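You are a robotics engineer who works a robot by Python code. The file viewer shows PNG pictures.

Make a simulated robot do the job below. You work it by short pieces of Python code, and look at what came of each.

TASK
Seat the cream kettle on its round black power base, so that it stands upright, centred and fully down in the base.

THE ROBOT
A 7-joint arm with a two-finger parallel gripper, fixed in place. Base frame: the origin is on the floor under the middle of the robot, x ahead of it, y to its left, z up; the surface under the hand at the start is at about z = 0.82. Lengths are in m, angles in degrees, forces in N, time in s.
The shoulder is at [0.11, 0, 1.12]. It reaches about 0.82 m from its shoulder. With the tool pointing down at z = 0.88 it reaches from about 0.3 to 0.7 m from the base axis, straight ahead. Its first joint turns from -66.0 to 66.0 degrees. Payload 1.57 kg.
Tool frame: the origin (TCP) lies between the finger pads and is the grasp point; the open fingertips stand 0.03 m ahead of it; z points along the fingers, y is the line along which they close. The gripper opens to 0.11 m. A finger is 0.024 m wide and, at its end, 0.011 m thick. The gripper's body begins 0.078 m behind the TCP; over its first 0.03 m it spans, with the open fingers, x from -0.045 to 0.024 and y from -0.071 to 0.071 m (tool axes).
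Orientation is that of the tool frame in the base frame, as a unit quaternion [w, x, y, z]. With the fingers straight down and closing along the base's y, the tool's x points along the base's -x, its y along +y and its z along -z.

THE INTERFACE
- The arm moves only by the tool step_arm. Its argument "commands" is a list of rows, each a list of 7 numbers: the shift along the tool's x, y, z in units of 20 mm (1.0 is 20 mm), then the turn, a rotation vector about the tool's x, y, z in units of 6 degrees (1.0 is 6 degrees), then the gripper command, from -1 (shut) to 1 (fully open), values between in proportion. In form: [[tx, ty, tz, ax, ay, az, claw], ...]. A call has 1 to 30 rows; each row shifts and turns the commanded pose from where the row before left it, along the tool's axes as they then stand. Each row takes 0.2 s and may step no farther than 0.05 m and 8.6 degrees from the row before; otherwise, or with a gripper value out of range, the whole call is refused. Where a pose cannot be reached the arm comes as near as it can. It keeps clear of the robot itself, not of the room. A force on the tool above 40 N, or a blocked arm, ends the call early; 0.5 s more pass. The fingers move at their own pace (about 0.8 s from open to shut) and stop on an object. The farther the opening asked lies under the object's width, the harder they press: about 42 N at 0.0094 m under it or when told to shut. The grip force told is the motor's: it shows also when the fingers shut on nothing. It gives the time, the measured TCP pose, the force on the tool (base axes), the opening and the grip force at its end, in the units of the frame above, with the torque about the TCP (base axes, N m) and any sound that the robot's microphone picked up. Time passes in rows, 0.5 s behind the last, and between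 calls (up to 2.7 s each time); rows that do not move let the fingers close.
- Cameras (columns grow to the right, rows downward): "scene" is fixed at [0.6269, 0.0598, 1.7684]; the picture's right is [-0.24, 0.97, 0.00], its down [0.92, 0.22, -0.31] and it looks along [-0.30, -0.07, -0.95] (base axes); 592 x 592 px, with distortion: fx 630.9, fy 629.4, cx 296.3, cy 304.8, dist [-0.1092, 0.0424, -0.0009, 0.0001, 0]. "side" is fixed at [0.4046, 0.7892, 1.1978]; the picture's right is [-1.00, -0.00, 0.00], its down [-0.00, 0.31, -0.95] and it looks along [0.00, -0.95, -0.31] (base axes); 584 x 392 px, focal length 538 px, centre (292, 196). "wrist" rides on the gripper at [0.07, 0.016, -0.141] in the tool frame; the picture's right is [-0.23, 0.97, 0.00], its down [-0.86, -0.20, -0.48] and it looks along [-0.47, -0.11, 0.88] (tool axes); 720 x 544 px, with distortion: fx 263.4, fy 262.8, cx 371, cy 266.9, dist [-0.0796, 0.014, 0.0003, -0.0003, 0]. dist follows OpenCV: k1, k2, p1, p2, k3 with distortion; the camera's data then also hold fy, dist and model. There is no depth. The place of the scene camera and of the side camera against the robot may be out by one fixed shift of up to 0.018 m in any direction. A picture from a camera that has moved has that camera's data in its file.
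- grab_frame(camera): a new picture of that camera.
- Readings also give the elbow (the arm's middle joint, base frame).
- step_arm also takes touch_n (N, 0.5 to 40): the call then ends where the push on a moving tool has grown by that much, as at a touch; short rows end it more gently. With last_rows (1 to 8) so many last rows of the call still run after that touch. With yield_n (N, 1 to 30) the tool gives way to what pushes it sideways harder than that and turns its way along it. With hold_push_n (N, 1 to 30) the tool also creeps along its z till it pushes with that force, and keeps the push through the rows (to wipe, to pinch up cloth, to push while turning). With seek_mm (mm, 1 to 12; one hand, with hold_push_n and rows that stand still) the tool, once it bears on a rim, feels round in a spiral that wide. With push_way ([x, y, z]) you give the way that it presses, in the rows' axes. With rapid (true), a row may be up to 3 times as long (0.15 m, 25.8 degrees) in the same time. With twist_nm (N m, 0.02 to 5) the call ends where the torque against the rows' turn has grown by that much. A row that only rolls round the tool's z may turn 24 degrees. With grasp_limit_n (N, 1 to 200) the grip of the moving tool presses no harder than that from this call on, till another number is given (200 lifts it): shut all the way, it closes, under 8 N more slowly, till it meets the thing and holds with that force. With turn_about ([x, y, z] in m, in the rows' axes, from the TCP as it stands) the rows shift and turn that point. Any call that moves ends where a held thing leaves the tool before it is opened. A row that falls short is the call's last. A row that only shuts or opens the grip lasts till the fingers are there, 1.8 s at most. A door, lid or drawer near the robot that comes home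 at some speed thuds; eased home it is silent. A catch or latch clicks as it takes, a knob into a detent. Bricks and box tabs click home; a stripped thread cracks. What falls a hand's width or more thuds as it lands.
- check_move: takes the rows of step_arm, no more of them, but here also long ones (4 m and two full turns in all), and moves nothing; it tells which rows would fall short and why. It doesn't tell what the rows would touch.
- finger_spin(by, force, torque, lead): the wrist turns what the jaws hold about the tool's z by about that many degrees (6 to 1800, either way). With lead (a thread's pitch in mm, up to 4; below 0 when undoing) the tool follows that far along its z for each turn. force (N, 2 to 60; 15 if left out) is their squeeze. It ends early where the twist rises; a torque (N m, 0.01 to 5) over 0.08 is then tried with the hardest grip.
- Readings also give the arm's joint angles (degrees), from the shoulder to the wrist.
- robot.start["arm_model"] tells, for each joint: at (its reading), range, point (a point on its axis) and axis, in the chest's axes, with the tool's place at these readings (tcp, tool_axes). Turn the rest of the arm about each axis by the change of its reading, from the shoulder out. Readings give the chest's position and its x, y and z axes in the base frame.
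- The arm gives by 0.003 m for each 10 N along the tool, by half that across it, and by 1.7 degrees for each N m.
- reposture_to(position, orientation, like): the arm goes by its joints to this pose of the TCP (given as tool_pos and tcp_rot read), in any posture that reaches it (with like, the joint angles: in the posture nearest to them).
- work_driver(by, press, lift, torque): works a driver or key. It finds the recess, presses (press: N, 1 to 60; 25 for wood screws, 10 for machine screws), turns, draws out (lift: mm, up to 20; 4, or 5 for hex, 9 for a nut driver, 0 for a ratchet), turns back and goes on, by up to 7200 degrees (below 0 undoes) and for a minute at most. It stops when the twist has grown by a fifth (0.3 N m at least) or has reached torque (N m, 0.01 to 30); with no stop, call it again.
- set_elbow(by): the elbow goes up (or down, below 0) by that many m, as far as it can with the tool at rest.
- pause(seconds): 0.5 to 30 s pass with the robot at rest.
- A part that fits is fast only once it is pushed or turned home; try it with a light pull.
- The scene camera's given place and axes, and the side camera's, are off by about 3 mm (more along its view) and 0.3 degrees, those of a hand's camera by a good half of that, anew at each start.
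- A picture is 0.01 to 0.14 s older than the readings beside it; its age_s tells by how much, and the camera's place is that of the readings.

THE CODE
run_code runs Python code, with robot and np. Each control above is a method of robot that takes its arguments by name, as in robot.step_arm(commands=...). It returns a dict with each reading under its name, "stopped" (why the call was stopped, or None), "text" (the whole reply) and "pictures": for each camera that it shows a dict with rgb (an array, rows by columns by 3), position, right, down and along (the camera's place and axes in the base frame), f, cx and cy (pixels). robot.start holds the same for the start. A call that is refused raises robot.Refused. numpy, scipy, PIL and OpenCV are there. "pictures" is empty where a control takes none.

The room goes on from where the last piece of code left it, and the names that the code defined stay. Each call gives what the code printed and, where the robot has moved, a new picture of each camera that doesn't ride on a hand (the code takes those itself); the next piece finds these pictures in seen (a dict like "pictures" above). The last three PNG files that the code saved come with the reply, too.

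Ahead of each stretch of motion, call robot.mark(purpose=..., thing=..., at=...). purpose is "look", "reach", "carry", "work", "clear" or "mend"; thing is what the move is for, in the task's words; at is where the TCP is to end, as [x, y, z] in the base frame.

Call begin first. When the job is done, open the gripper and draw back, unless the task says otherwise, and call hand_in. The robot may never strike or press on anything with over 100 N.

Request:
begin()

```text
The code runs in /workdir/runs/start0.
t: 0.0
tool_pos: [0.4484, -0.0471, 1.0944]
tcp_rot: [0.0, 0.0, 1.0, -0.001]
force: [0.2, 0.5, -0.3]
ft_torque: [0.02, -0.03, -0.01]
finger_gap: 0.1098
gripper_force: 0.0
joint angles: [-0.9, 15.9, -1.5, 105.7, 0.5, 58.4, -0.8]
elbow: [0.2263, -0.0013, 1.435]
chest position: [0.1107, -0.0007, 1.1187]
chest axes: [[1.0, 0.0, 0.0], [0.0, 1.0, 0.0], [0.0, 0.0, 1.0]]
at 0 s; pictures: scene, side
```

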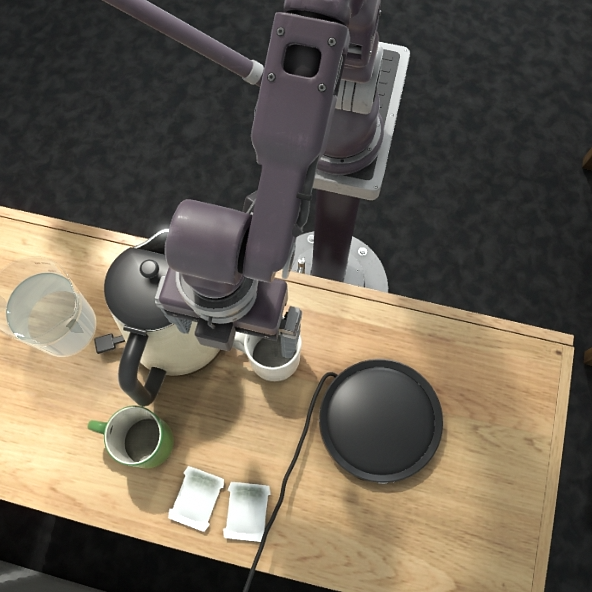

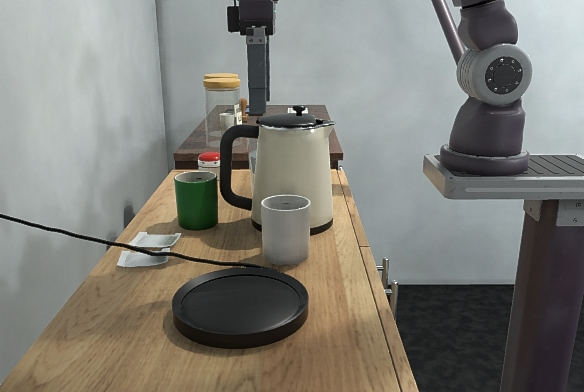

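```python
import cv2, numpy as np
from PIL import Image
print(robot.start.keys())
print(robot.start['arm_model'])
P={}
for c in ['scene','side','wrist']:
    r=robot.grab_frame(camera=c)
    P[c]=r['pictures'][c]
    print(c,{k:v for k,v in P[c].items() if k!='rgb'})
def save(name,img,box=None,s=1):
    if box: img=img[box[1]:box[3],box[0]:box[2]]
    img=cv2.resize(np.ascontiguousarray(img),None,fx=s,fy=s,interpolation=cv2.INTER_CUBIC)
    Image.fromarray(img).save(name)
save('a.png',P['scene']['rgb'],(0,180,320,500),3.5)
save('b.png',P['side']['rgb'],(150,70,370,360),4)
save('c.png',P['wrist']['rgb'],None,1.6)
```

```text
dict_keys(['stopped', 'text', 't', 'tool_pos', 'tcp_rot', 'force', 'ft_torque', 'finger_gap', 'gripper_force', 'joint angles', 'elbow', 'chest position', 'chest axes', 'pictures', 'arm_model'])
{'at': [-0.88, 15.94, -1.46, 105.68, 0.47, 58.39, -0.77], 'range': [[-64.0, 64.0], [-84.0, 118.0], [-147.0, 147.0], [2.0, 147.0], [-164.0, 164.0], [-115.0, 115.0], [-172.0, 172.0]], 'point': [[0.0, 0.0, -0.114], [0.0, 0.0, 0.0], [0.0277, 0.0004, 0.097], [0.1183, 0.0011, 0.3161], [0.1988, 0.0003, 0.2981], [0.3392, -0.048, 0.2113], [0.3392, -0.048, 0.1473]], 'axis': [[0.0, 0.0, -1.0], [-0.0154, 0.9999, 0.0], [0.2746, 0.0042, 0.9616], [0.0092, 0.9999, -0.007], [0.8515, -0.0115, -0.5243], [0.0135, 0.9999, 0.0], [-0.0001, 0.0, -1.0]], 'slides': [False, False, False, False, False, False, False], 'tcp': [0.3392, -0.048, -0.0257], 'tool_axes': [[-1.0, 0.0, 0.0001], [0.0, 1.0, 0.0], [-0.0001, 0.0, -1.0]]}
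scene {'position': array([0.6269, 0.0598, 1.7684]), 'right': array([-0.2354,  0.9719,  0.    ]), 'down': array([ 0.9241,  0.2239, -0.3096]), 'along': array([-0.3009, -0.0729, -0.9509]), 'f': 630.9, 'cx': 296.3, 'cy': 304.8, 'fy': 629.4, 'dist': array([-1.092e-01,  4.240e-02, -9.000e-04,  1.000e-04,  0.000e+00]), 'model': 'radial', 'age_s': 0.049}
side {'position': array([0.4046, 0.7892, 1.1978]), 'right': array([-1.    , -0.0014,  0.    ]), 'down': array([-4.000e-04,  3.102e-01, -9.507e-01]), 'along': array([ 0.0013, -0.9507, -0.3102]), 'f': 538.5, 'cx': 292.0, 'cy': 196.0, 'age_s': 0.045}
wrist {'position': array([ 0.3789, -0.0321,  1.2361]), 'right': array([ 2.270e-01,  9.739e-01, -7.000e-04]), 'down': array([ 0.8555, -0.1991,  0.478 ]), 'along': array([ 0.4654, -0.1091, -0.8783]), 'f': 263.4, 'cx': 371.0, 'cy': 266.9, 'fy': 262.8, 'dist': array([-0.0796,  0.014 ,  0.0003, -0.0003,  0.    ]), 'model': 'radial', 'age_s': 0.034}
at 0 s; pictures: a.png, b.png, c.png
```

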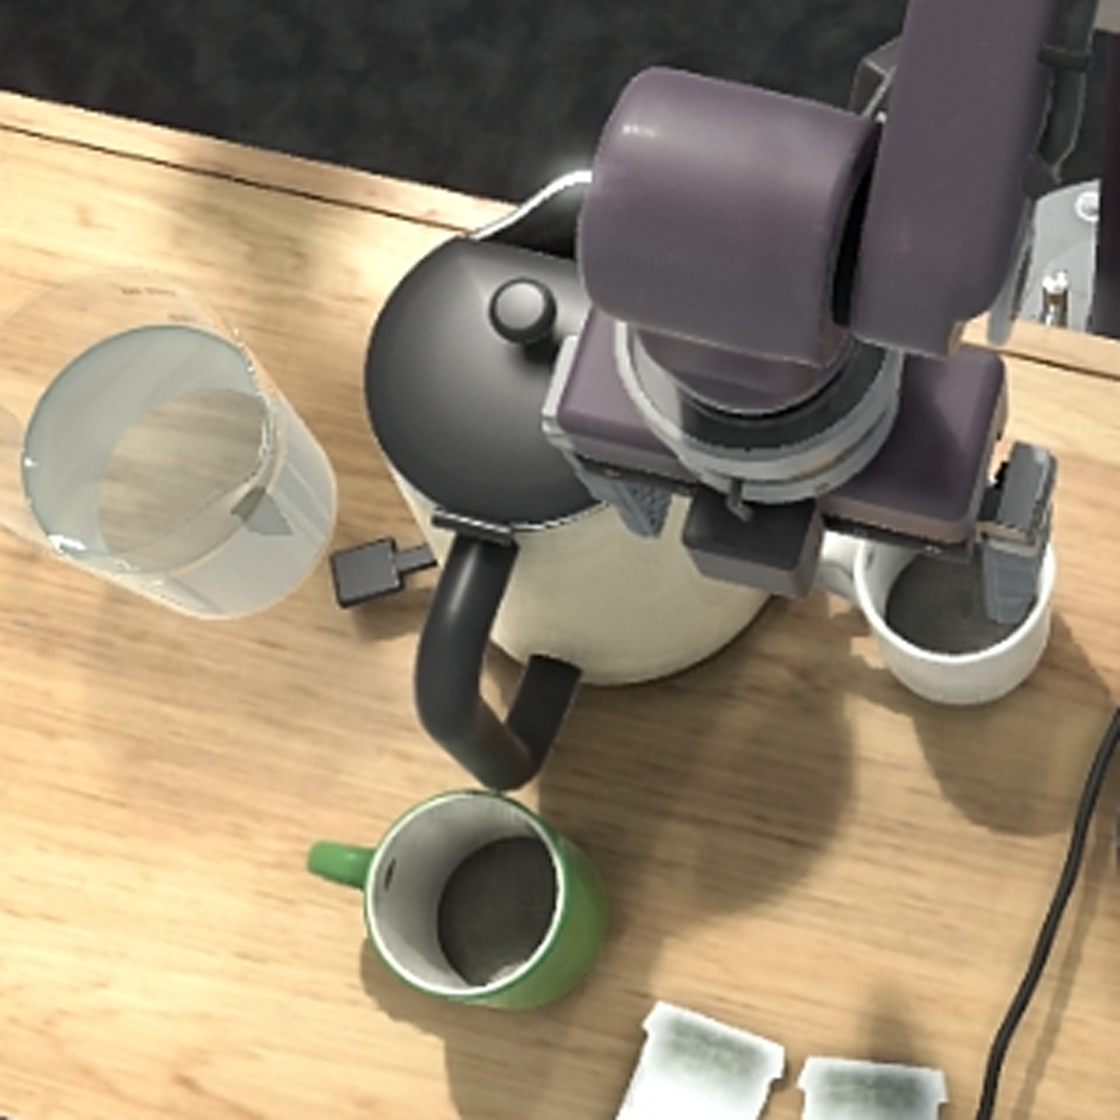

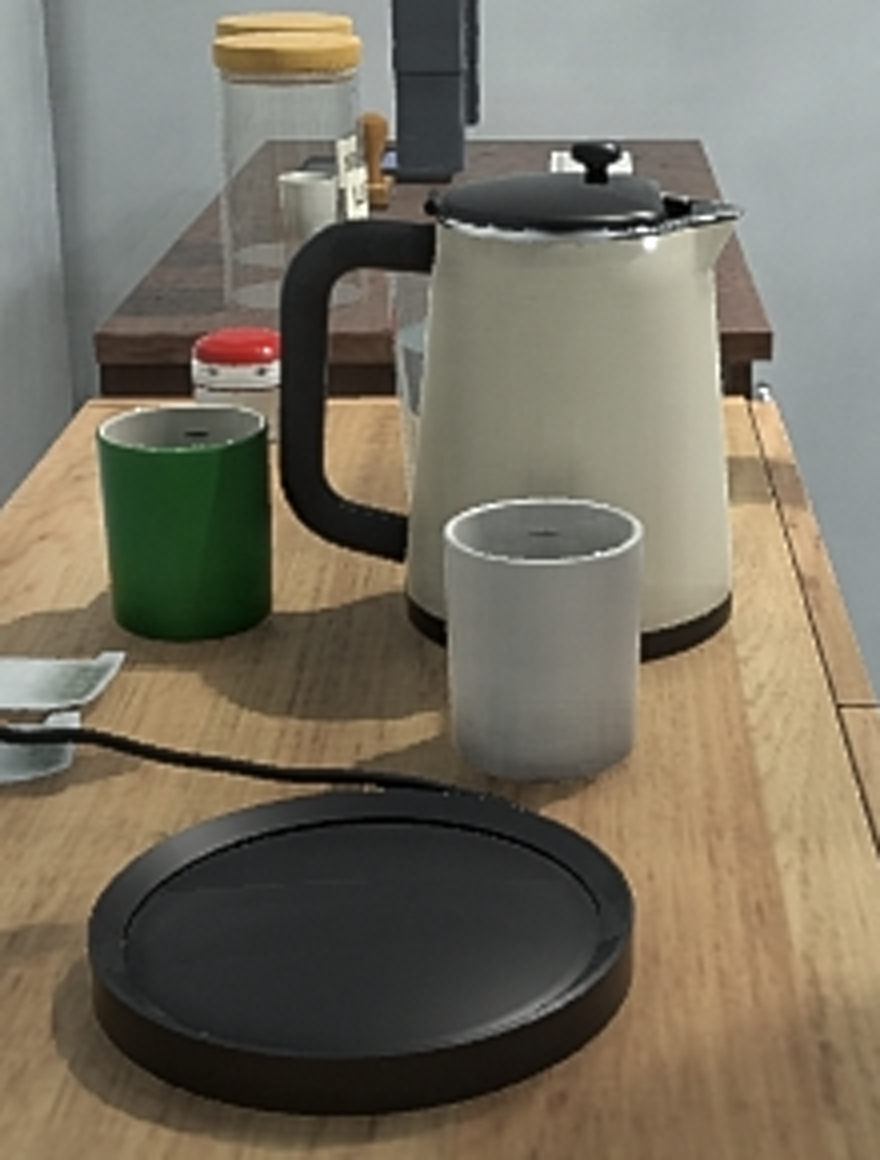

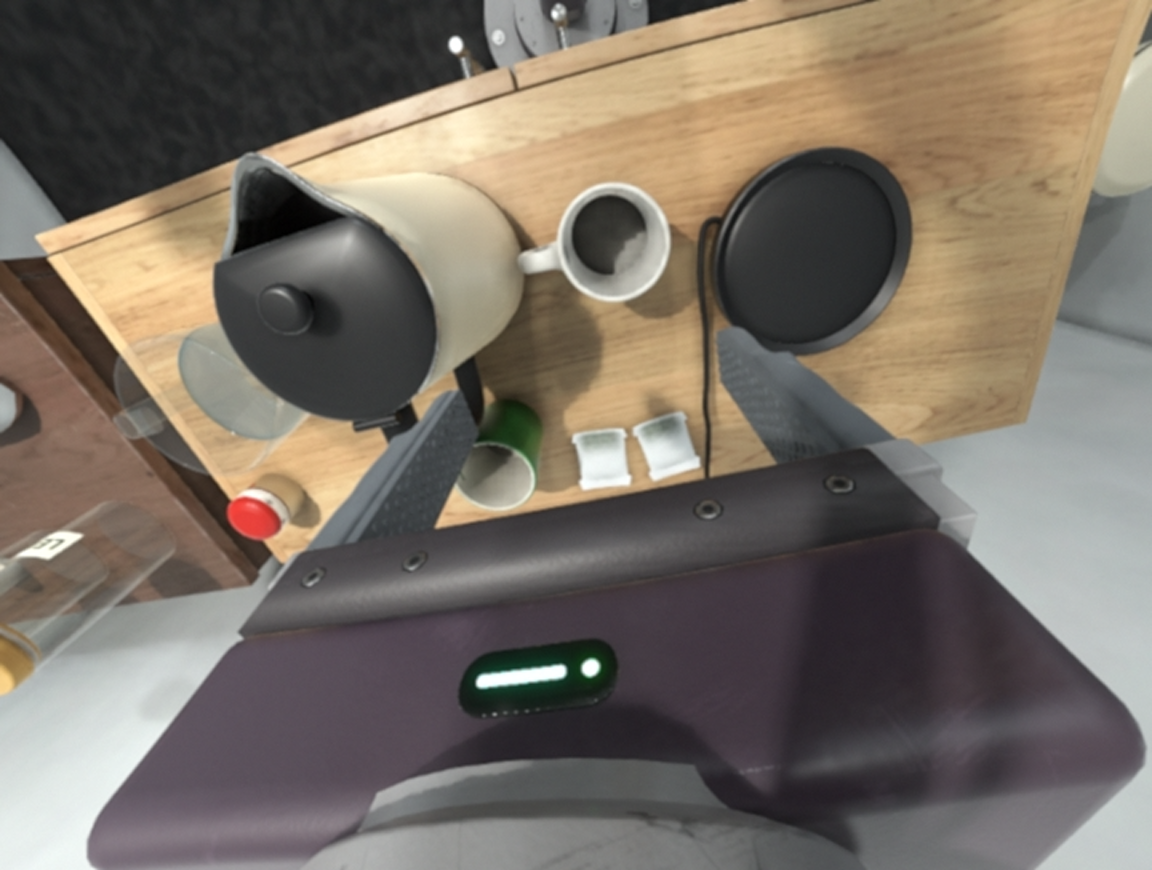

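```python
from scipy.spatial.transform import Rotation as Rot
from scipy.optimize import least_squares
def Kd(c):
    K=np.array([[c['f'],0,c['cx']],[0,c.get('fy',c['f']),c['cy']],[0,0,1.]])
    d=np.array(c.get('dist',np.zeros(5)),float)
    return K,d
def Rm(c): return np.array([c['right'],c['down'],c['along']],float)
def ray(c,u,v):
    K,d=Kd(c)
    p=cv2.undistortPointsIter(np.array([[[u,v]]],float),K,d,None,None,(3,100,1e-10))[0,0]
    r=Rm(c).T@np.array([p[0],p[1],1]); return r/np.linalg.norm(r)
def proj(c,X,sh=np.zeros(3)):
    K,d=Kd(c); X=np.atleast_2d(X)
    Y=(X-(np.array(c['position'])+sh))@Rm(c).T
    return cv2.projectPoints(Y.reshape(-1,1,3),np.zeros(3),np.zeros(3),K,d)[0][:,0]
def onz(c,u,v,z,sh=np.zeros(3)):
    r=ray(c,u,v); o=np.array(c['position'])+sh; return o+r*(z-o[2])/r[2]
def tri(obs):
    A=np.zeros((3,3));b=np.zeros(3)
    for c,u,v in obs:
        r=ray(c,u,v);M=np.eye(3)-np.outer(r,r);A+=M;b+=M@np.array(c['position'])
    X=np.linalg.solve(A,b)
    return X,[np.round(proj(c,X)[0]-[u,v],1) for c,u,v in obs]
S,D,W=P['scene'],P['side'],P['wrist']
# knob
ks=(522/3.5,180+311/3.5); kd=(150+596/4,70+153/4); kw=(284/1.6,309/1.6)
print('knob',tri([(S,*ks),(D,*kd)]),tri([(S,*ks),(W,*kw)]),tri([(D,*kd),(W,*kw)]))
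bs=(381,420);bd=(150+362/4,70+920/4);bw=(815/1.6,250/1.6)
print('base',tri([(S,*bs),(D,*bd)]),tri([(S,*bs),(W,*bw)]),tri([(D,*bd),(W,*bw)]))
def g(img,gam=0.55): return (255*(img/255.)**gam).astype(np.uint8)
save('a.png',g(S['rgb']),(305,345,460,500),7)
save('b.png',g(D['rgb']),(160,255,320,360),7)
save('c.png',g(W['rgb']),(430,80,590,240),7)
```

```text
knob (array([ 0.39450758, -0.18316901,  1.04659066]), [array([ 0.2, -1. ]), array([-0.7,  0.2])]) (array([ 0.38861229, -0.19003649,  1.0319003 ]), [array([-1. , -2.2]), array([4.1, 1.7])]) (array([ 0.38964786, -0.18094995,  1.04713852]), [array([2.1, 0.1]), array([2.3, 4.9])])
base (array([0.47589165, 0.15086673, 0.84343542]), [array([ 0. , -1.3]), array([-1.4,  0.3])]) (array([0.46749586, 0.15941012, 0.81427916]), [array([ 4.2, -2.8]), array([-3.7,  4.2])]) (array([0.46543513, 0.15252689, 0.84314445]), [array([6.4, 1.1]), array([0.6, 6.1])])
at 0 s; pictures: a.png, b.png, c.png
```

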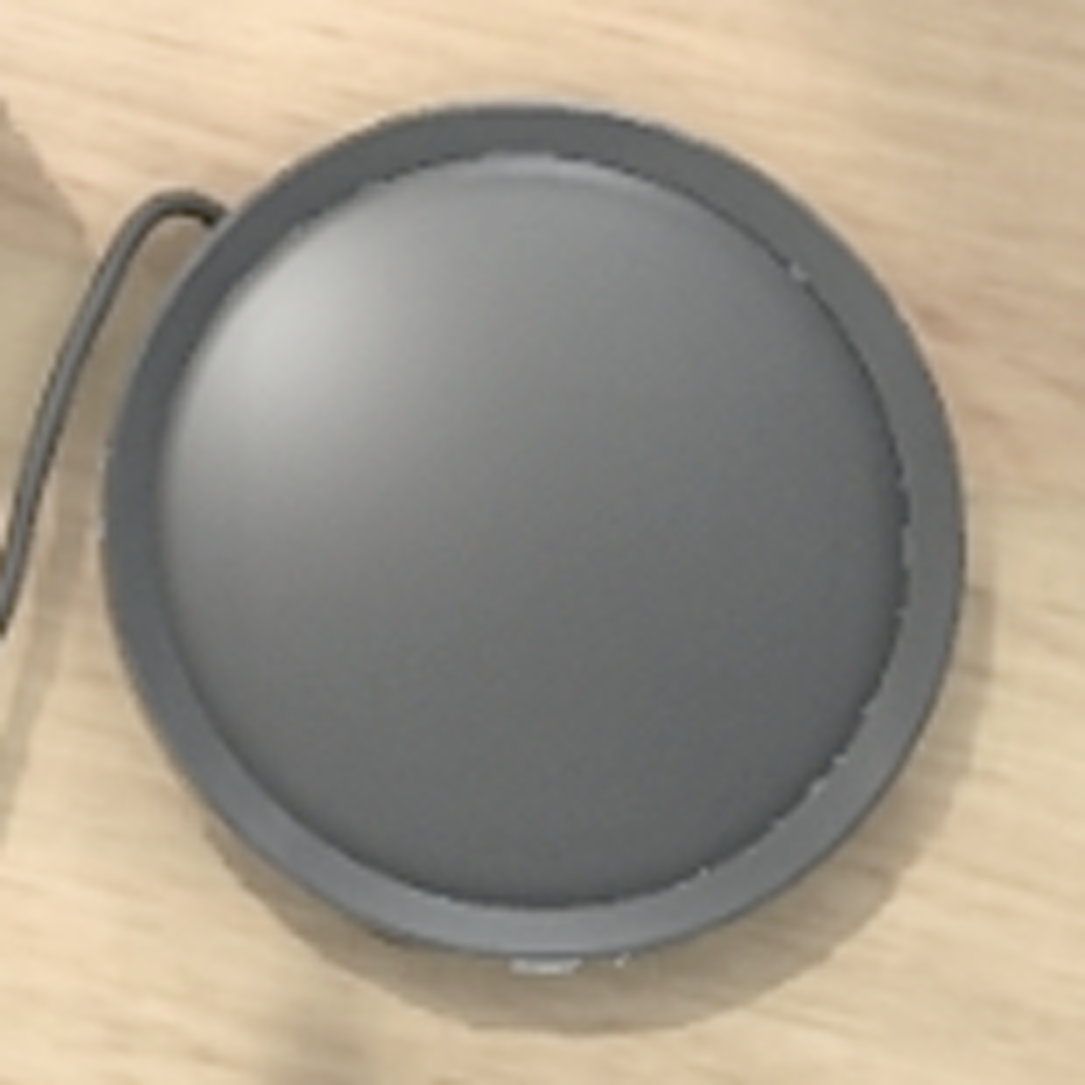

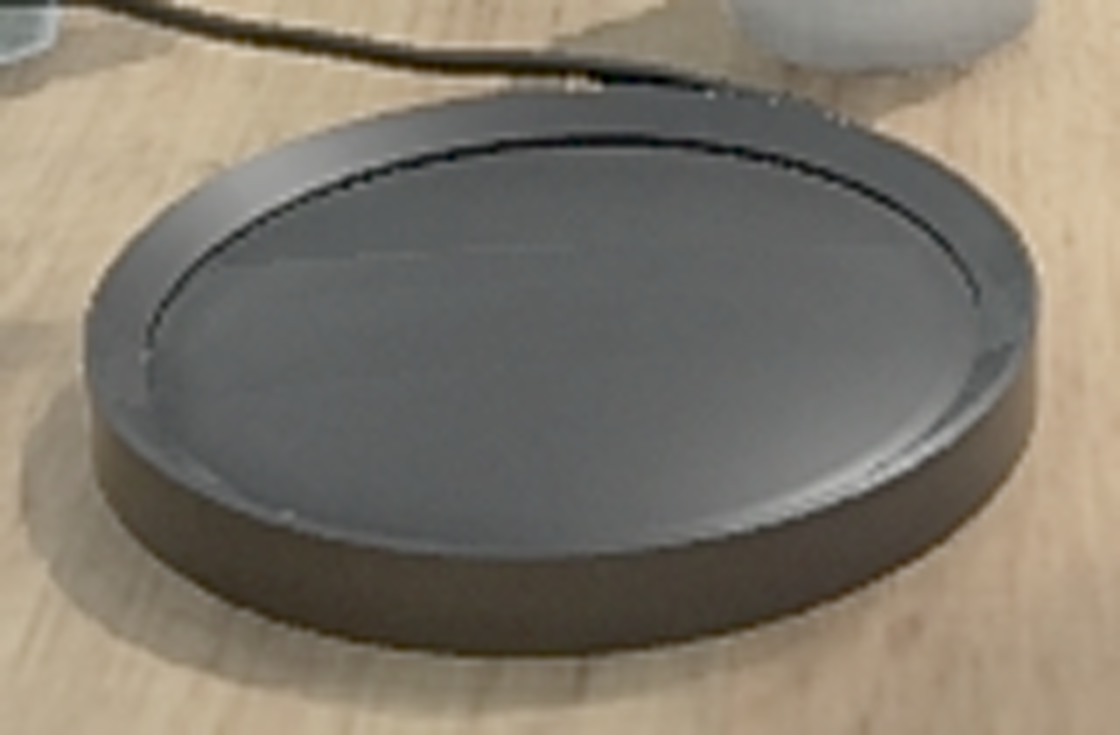

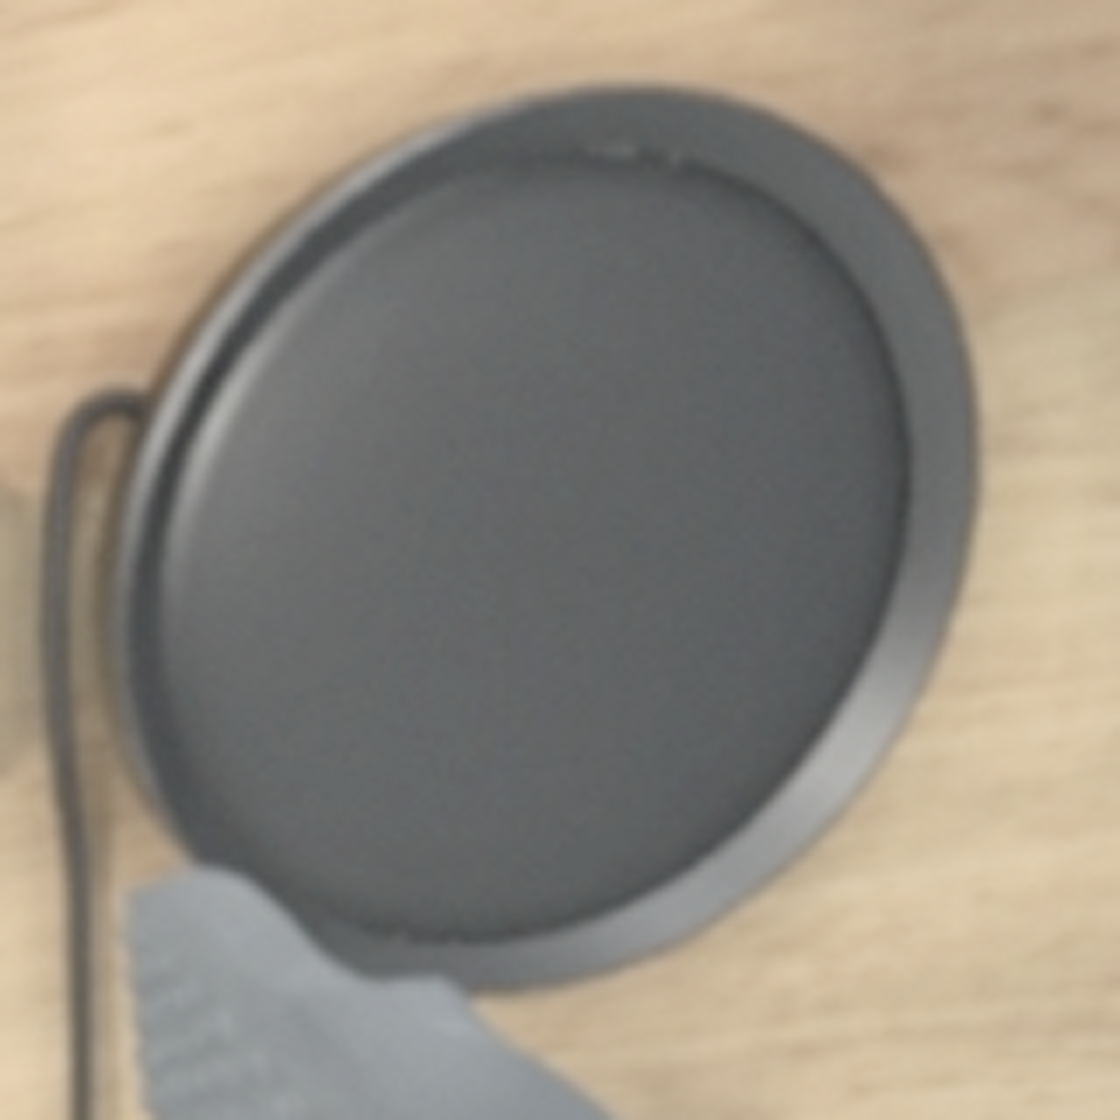

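```python
save('a.png',g(D['rgb'],0.7),(205,0,345,140),8)
save('b.png',g(D['rgb'],0.7),(205,100,345,240),8)
save('c.png',g(W['rgb'],0.7),(120,85,360,325),4.5)
```

```text
at 0 s; pictures: a.png, b.png, c.png
```

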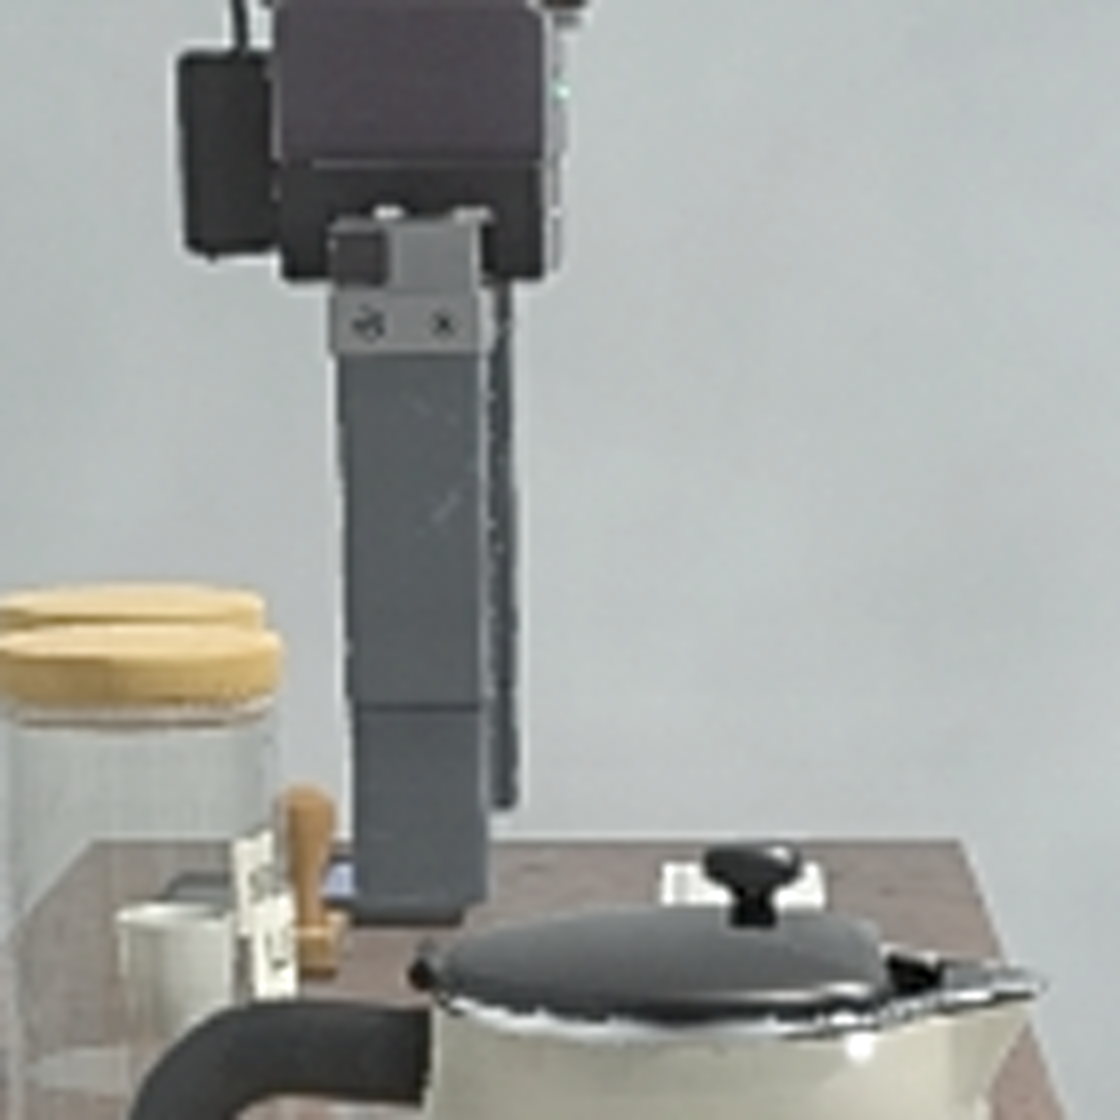

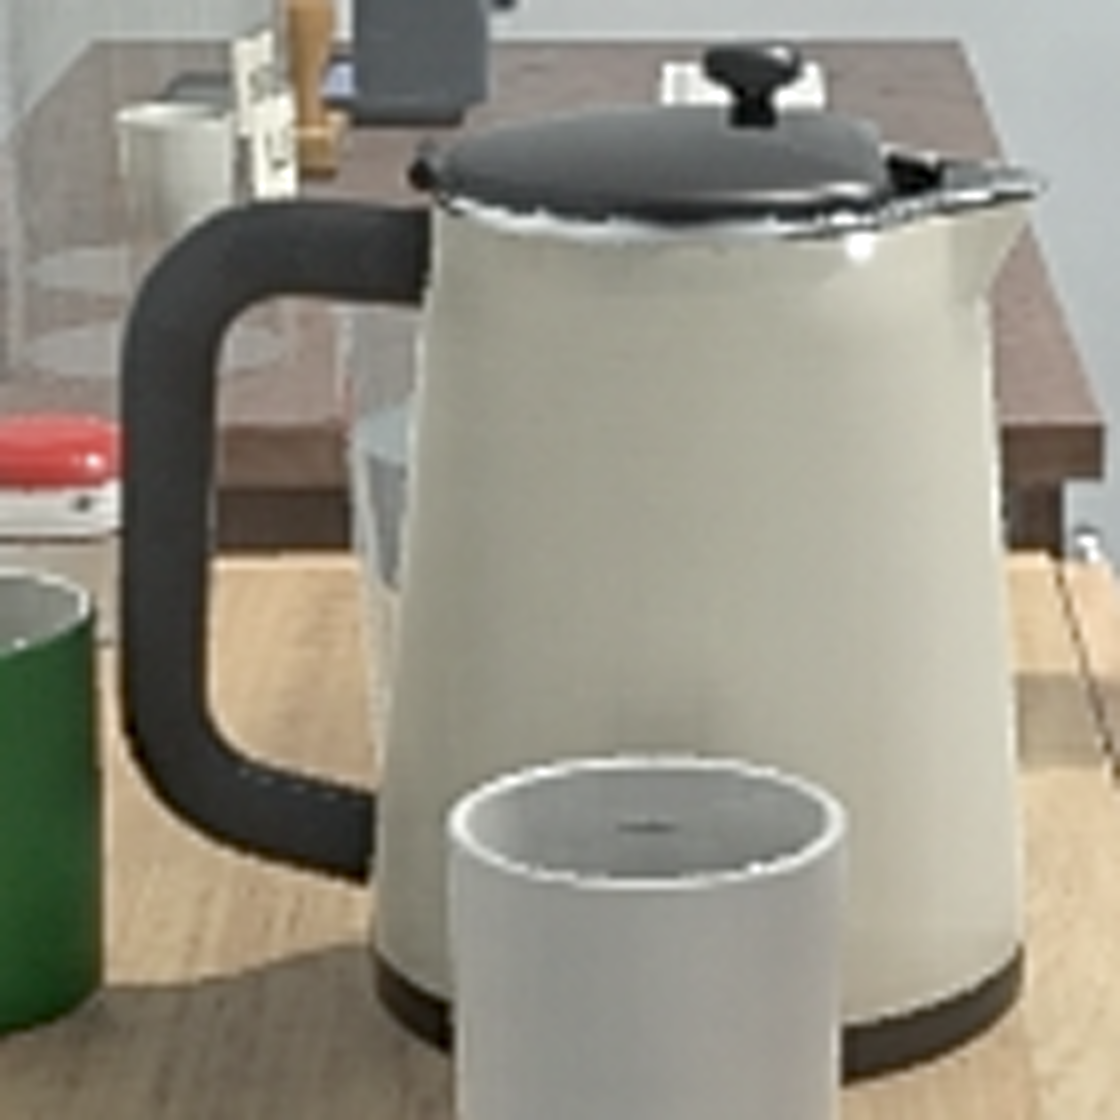

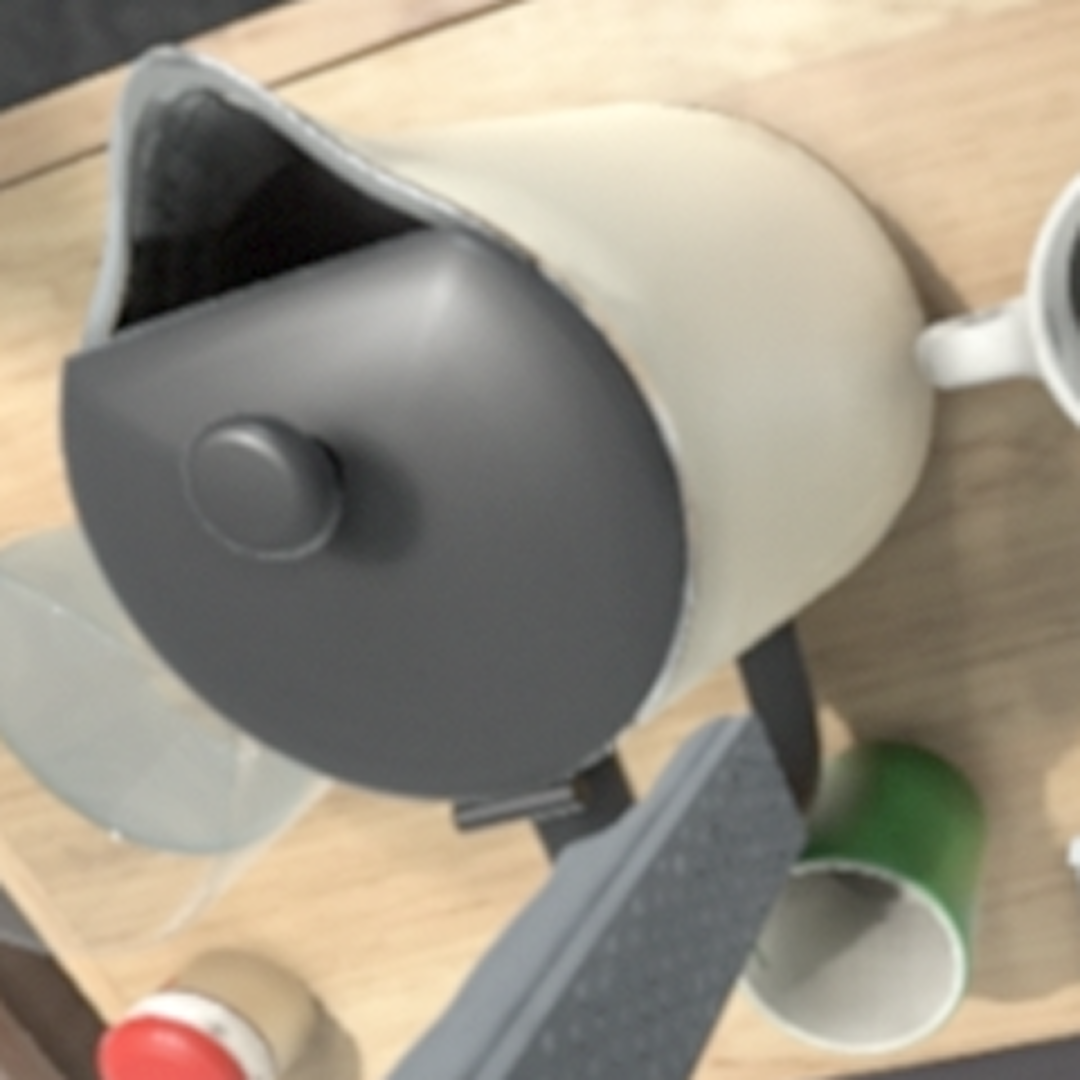

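```python
save('d.png',g(S['rgb'],0.8),(80,220,260,420),5.5)
save('e.png',S['rgb'],(160,290,320,550),4.5)
save('f.png',W['rgb'],(310,100,470,320),5)
```

```text
at 0 s; pictures: d.png, e.png, f.png
```

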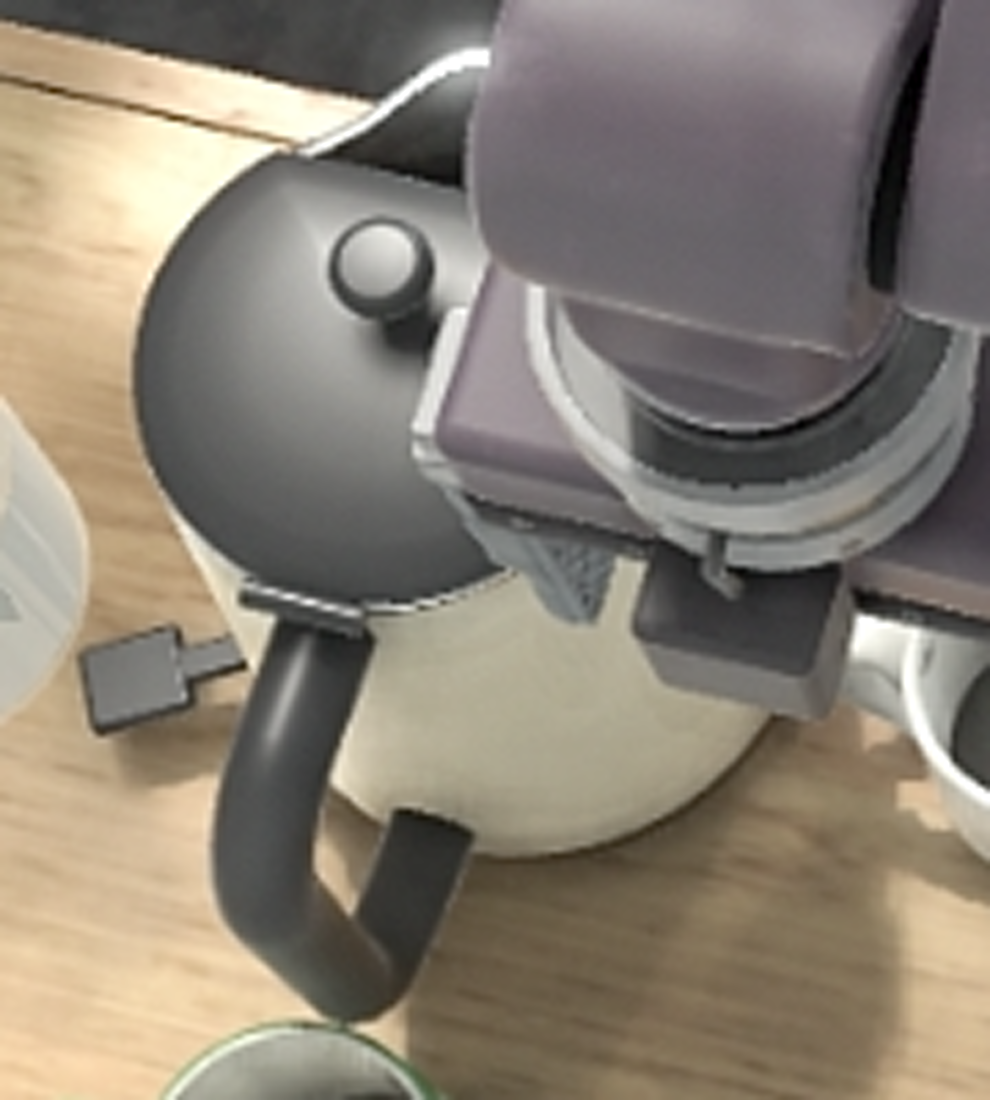

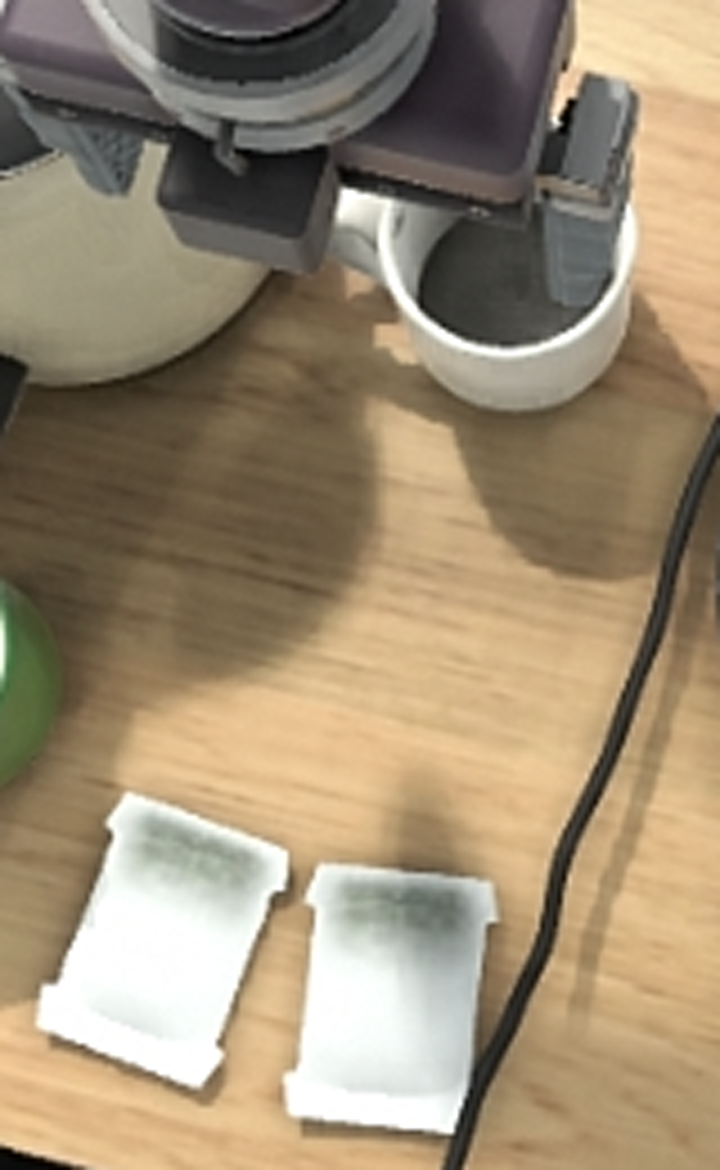

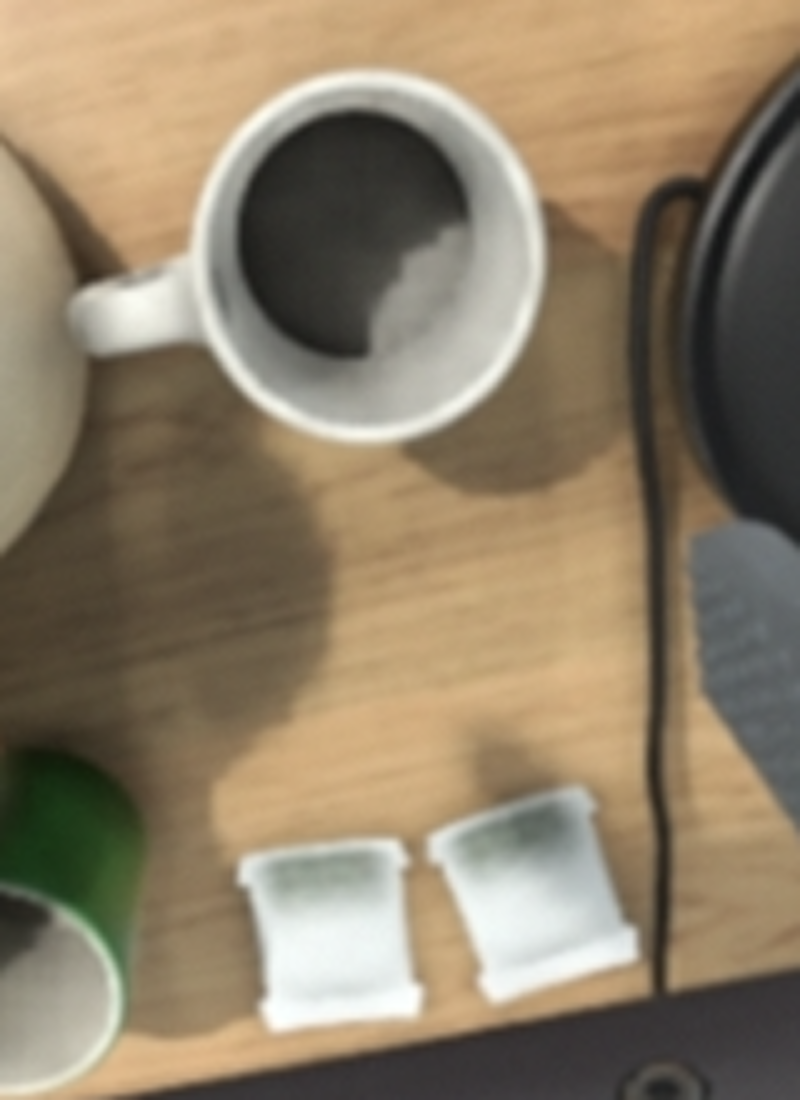

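```python
def cv(pts,o,s): return (np.array(pts,float)+0.5)/s-0.5+np.array(o)
circ={
'base_out':dict(x0=[0.47,0.15,0.845,0.09],
  S=cv([(530,101),(700,130),(850,245),(940,400),(965,540),(930,700),(830,845),(700,930),(560,956),(400,925),(250,835),(150,700),(104,520),(130,360),(240,205),(380,124)],(305,345),7),
  D=cv([(85,345),(130,250),(250,165),(400,110),(600,85),(900,145),(1000,215),(1040,300),(1000,400),(880,490),(700,545),(520,560),(320,535),(170,470)],(160,255),7),
  W=cv([(640,83),(780,115),(900,215),(965,360),(975,500),(935,660),(850,800),(730,915),(600,978),(500,990)],(430,80),7)),
'base_in':dict(x0=[0.47,0.15,0.835,0.08],
  S=cv([(530,153),(680,185),(810,285),(890,430),(906,540),(870,700),(770,835),(650,895),(540,908),(400,880),(270,795),(185,665),(157,510),(190,370),(280,245),(400,175)],(305,345),7),
  D=cv([(147,345),(200,258),(320,190),(450,150),(600,134),(760,150),(890,200),(975,290)],(160,255),7),
  W=cv([(620,153),(760,195),(860,300),(908,470),(880,640),(790,790),(660,895),(480,942),(350,920)],(430,80),7)),
'base_bot':dict(x0=[0.47,0.15,0.82,0.09],
  D=cv([(110,490),(200,575),(350,635),(520,657),(700,640),(880,580),(1000,490)],(160,255),7)),
'wmug':dict(x0=[0.41,0.0,0.91,0.04],
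  S=cv([(385,230),(395,280),(440,335),(510,355),(580,330),(620,280),(630,235)],(160,290),4.5),
  D=cv([(453,825),(520,778),(650,762),(780,780),(843,825),(780,868),(650,886),(520,868)],(205,100),8),
  W=cv([(370,77),(490,130),(538,255),(490,380),(370,433),(250,385),(198,255),(250,125)],(310,100),5)),
'lid':dict(x0=[0.41,-0.18,1.02,0.06],
  S=cv([(280,153),(200,210),(148,300),(135,390),(160,480),(220,560),(400,605),(480,580)],(80,220),5.5),
  D=cv([(440,185),(520,208),(650,220),(780,213)],(205,100),8),
  W=cv([(63,400),(80,530),(150,660),(260,750),(400,797),(620,735),(675,640),(688,540),(660,420),(590,315),(500,245)],(120,85),4.5)),
'kband':dict(x0=[0.41,-0.18,0.835,0.075],
  S=cv([(335,790),(380,825),(510,857),(600,845),(690,800),(750,740)],(80,220),5.5),
  D=cv([(378,950),(410,982),(445,1000),(850,1025),(930,1005),(1000,968),(1022,940)],(205,100),8),
  W=cv([(700,108),(800,148),(880,230),(925,325),(930,440),(890,535),(830,595)],(120,85),4.5)),
'kbot':dict(x0=[0.41,-0.18,0.82,0.075],
  D=cv([(380,1000),(410,1030),(445,1052),(850,1083),(930,1060),(1000,1018)],(205,100),8)),
}
pts={
'knob':dict(S=cv((381,268),(80,220),5.5),D=cv((752,65),(205,100),8),W=cv((262,488),(120,85),4.5)),
'hinge':dict(S=cv((303,608),(80,220),5.5),D=cv((425,170),(205,100),8),W=cv((518,808),(120,85),4.5)),
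'hingeA':dict(S=cv((243,592),(80,220),5.5),W=cv((455,817),(120,85),4.5)),
'hingeB':dict(S=cv((365,624),(80,220),5.5),W=cv((580,797),(120,85),4.5)),
'spout':dict(S=cv((487,50),(80,220),5.5),D=cv((1043,183),(205,100),8),W=cv((160,48),(120,85),4.5)),
't1':dict(S=cv((127,793),(160,290),4.5),W=cv((242,857),(310,100),5)),
't2':dict(S=cv((289,852),(160,290),4.5),W=cv((402,840),(310,100),5)),
't3':dict(S=cv((203,1087),(160,290),4.5),W=cv((420,1015),(310,100),5)),
't4':dict(S=cv((38,1026),(160,290),4.5),W=cv((269,1031),(310,100),5)),
't5':dict(S=cv((319,865),(160,290),4.5),W=cv((430,833),(310,100),5)),
't6':dict(S=cv((492,882),(160,290),4.5),W=cv((585,786),(310,100),5)),
't7':dict(S=cv((288,1116),(160,290),4.5),W=cv((492,1003),(310,100),5)),
}
tcp0=np.array(robot.start['tool_pos'])
known=[('D',tcp0+[0,0.055,-0.03],cv((412,922),(205,0),8)),('D',tcp0+[-0.012,-0.055,-0.03],cv((520,808),(205,0),8)),
('S',tcp0+[0.012,0.0605,-0.03],cv((582,305),(160,290),4.5)),('S',tcp0+[0.012,-0.055,-0.03],cv((590,622),(80,220),5.5))]
C0={'S':S,'D':D,'W':W}
for n,X,uv in known: print(n,proj(C0[n],X)[0],uv)
def adj(c,dp,dr):
    c=dict(c); R=Rot.from_rotvec(dr).as_matrix()
    c['position']=np.array(c['position'])+dp
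    for k in ['right','down','along']: c[k]=R@np.array(c[k])
    return c
th=np.linspace(0,2*np.pi,241)
def cres(c,p,uv):
    X=np.c_[p[0]+p[3]*np.cos(th),p[1]+p[3]*np.sin(th),np.full_like(th,p[2])]
    q=proj(c,X); a=q[:-1];b=q[1:];m=(a+b)/2
    i=np.argmin(((uv[:,None]-m[None])**2).sum(2),1)
    t=b[i]-a[i]; t/=np.linalg.norm(t,axis=1)[:,None]
    d=uv-a[i]; return d[:,0]*t[:,1]-d[:,1]*t[:,0]
def unpack(x):
    sh=x[:3]
    C={'S':adj(S,sh+x[3:6],x[6:9]),'D':adj(D,sh+x[9:12],x[12:15]),'W':adj(W,x[15:18],x[18:21])}
    i=21;cc={};pp={}
    for k in circ: cc[k]=x[i:i+4];i+=4
    for k in pts: pp[k]=x[i:i+3];i+=3
    return C,cc,pp
def res(x):
    C,cc,pp=unpack(x); r=[x[:3]/0.01,x[3:6]/0.0025,x[6:9]/0.004,x[9:12]/0.0025,x[12:15]/0.004,x[15:18]/0.0015,x[18:21]/0.003]
    for k,v in circ.items():
        for n in 'SDW':
            if n in v: r.append(cres(C[n],cc[k],v[n])/0.6)
    for k,v in pts.items():
        for n in 'SDW':
            if n in v: r.append((proj(C[n],pp[k])[0]-v[n])/0.7)
    for n,X,uv in known: r.append((proj(C[n],X)[0]-uv)/1.2)
    r.append((cc['base_bot']-cc['base_out'])[[0,1,3]]/0.0003)
    r.append((cc['base_in']-cc['base_out'])[[0,1]]/0.0003)
    r.append((cc['kbot']-cc['kband'])[[0,1,3]]/0.0005)
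    r.append((cc['lid']-cc['kband'])[[0,1]]/0.001)
    r.append([(cc['kbot'][2]-cc['base_bot'][2])/0.0005])
    return np.concatenate(r)
x0=np.r_[np.zeros(21),np.concatenate([v['x0'] for v in circ.values()]),np.concatenate([tri([(C0[n],*v[n]) for n in v])[0] for v in pts.values()])]
sol=least_squares(res,x0,x_scale=0.003,loss='soft_l1')
C,cc,pp=unpack(sol.x); XC=sol.x.copy()
np.set_printoptions(precision=4,suppress=True)
print(sol.cost,len(sol.fun),sol.x[:21])
for k in cc: print(k,cc[k])
for k in pp: print(k,pp[k])
for n,X,uv in known: print(n,proj(C[n],X)[0]-uv)
```

```text
D [262.67494872 116.65295046] [256.0625 114.8125]
D [273.48885921 105.31666581] [269.5625 100.5625]
S [291.15336554 351.52135568] [288.94444444 357.38888889]
S [194.68559457 328.67567107] [186.86363636 332.68181818]
44.77071521208511 246 [-0.0074  0.004  -0.0022 -0.0005 -0.0006 -0.001   0.0004  0.0016  0.0018
  0.0001  0.0008  0.0009  0.0032 -0.0002 -0.0002  0.0015  0.0002 -0.0007
  0.0091  0.0019 -0.    ]
base_out [0.4662 0.1542 0.8436 0.0898]
base_in [0.4667 0.1543 0.8381 0.0791]
base_bot [0.4661 0.1542 0.8252 0.0898]
wmug [ 0.4084 -0.0217  0.9169  0.0383]
lid [ 0.3994 -0.18    1.0198  0.0594]
kband [ 0.3994 -0.1799  0.8391  0.0796]
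kbot [ 0.3992 -0.1799  0.8253  0.0793]
knob [ 0.387  -0.1799  1.0434]
hinge [ 0.4614 -0.1805  1.0197]
hingeA [ 0.4607 -0.1953  1.0191]
hingeB [ 0.4617 -0.1653  1.0215]
spout [ 0.3185 -0.1799  1.016 ]
t1 [ 0.5987 -0.1036  0.8264]
t2 [ 0.6039 -0.0471  0.8288]
t3 [ 0.6811 -0.0547  0.827 ]
t4 [ 0.6763 -0.1118  0.8251]
t5 [ 0.6054 -0.037   0.8251]
t6 [0.5972 0.0186 0.8297]
t7 [ 0.6831 -0.0266  0.8254]
D [ 1.689  -1.3397]
D [-0.4826  1.7828]
S [-2.609   0.2891]
S [2.4584 1.7226]
at 0 s; pictures: none, as the robot has not moved
```

```python
def ony(c,u,v,y):
    r=ray(c,u,v); o=np.array(c['position']); return o+r*(y-o[1])/r[1]
for n,p in dict(top_a=(425,210),top_b=(280,200),und_a=(420,302),und_b=(280,295),out1=(122,360),in1=(217,370),out2=(120,550),in2=(210,550),out3=(123,700),in3=(205,690),low_t=(370,795),low_b=(370,885)).items():
    print(n,ony(C['D'],*cv(p,(205,100),8),-0.1805))
for n,p,z in [('l',(278,625),1.0),('r',(372,645),1.0),('l2',(230,760),1.0),('r2',(325,780),1.0),('ll',(397,812),0.865),('lr',(473,835),0.865),('ll2',(360,910),0.87),('lr2',(435,930),0.87),('sw',(135,680),0.86)]:
    print(n,onz(C['S'],*cv(p,(80,220),5.5),z))
for p in [(465,790),(366,900),(465,1000),(566,900)]:
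    print('gm',onz(C['S'],*cv(p,(0,180),3.5),0.917))
# overlay
def overlay(c,img,curves,box,s,name,gam=0.7):
    im=cv2.resize(np.ascontiguousarray(g(img,gam)[box[1]:box[3],box[0]:box[2]]),None,fx=s,fy=s,interpolation=cv2.INTER_CUBIC)
    for X in curves:
        q=(proj(c,np.array(X,float))-box[:2]+0.5)*s-0.5
        cv2.polylines(im,[np.round(q*16).astype(np.int32)],False,(255,0,0),1,cv2.LINE_AA,4)
    Image.fromarray(im).save(name)
def ring(p): return np.c_[p[0]+p[3]*np.cos(th),p[1]+p[3]*np.sin(th),np.full_like(th,p[2])]
hl=lambda y:[[0.46,y,1.0],[0.5,y,1.0],[0.521,y,0.98],[0.521,y,0.89],[0.505,y,0.872],[0.475,y,0.862]]
cur=[hl(-0.1805-0.012),hl(-0.1805+0.012),ring(cc['lid']),ring(cc['kband'])]
overlay(C['S'],S['rgb'],cur,(80,220,260,480),4.5,'a.png')
```

```text
top_a [ 0.4612 -0.1805  1.0101]
top_b [ 0.4942 -0.1805  1.0124]
und_a [ 0.4628 -0.1805  0.9888]
und_b [ 0.4949 -0.1805  0.9904]
out1 [ 0.5319 -0.1805  0.9752]
in1 [ 0.51   -0.1805  0.9728]
out2 [ 0.5342 -0.1805  0.9297]
in2 [ 0.5132 -0.1805  0.9297]
out3 [ 0.5351 -0.1805  0.8929]
in3 [ 0.5156 -0.1805  0.8954]
low_t [ 0.4771 -0.1805  0.8692]
low_b [ 0.4777 -0.1805  0.8464]
l [ 0.4625 -0.1911  1.    ]
r [ 0.4618 -0.1684  1.    ]
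l2 [ 0.4956 -0.1918  1.    ]
r2 [ 0.4948 -0.1691  1.    ]
ll [ 0.4765 -0.1886  0.865 ]
lr [ 0.4775 -0.1669  0.865 ]
ll2 [ 0.5048 -0.1888  0.87  ]
lr2 [ 0.5051 -0.1679  0.87  ]
sw [ 0.4581 -0.2711  0.86  ]
gm [ 0.5418 -0.1838  0.917 ]
gm [ 0.5919 -0.2081  0.917 ]
gm [ 0.6183 -0.1594  0.917 ]
gm [ 0.5727 -0.133   0.917 ]
at 0 s; pictures: a.png
```

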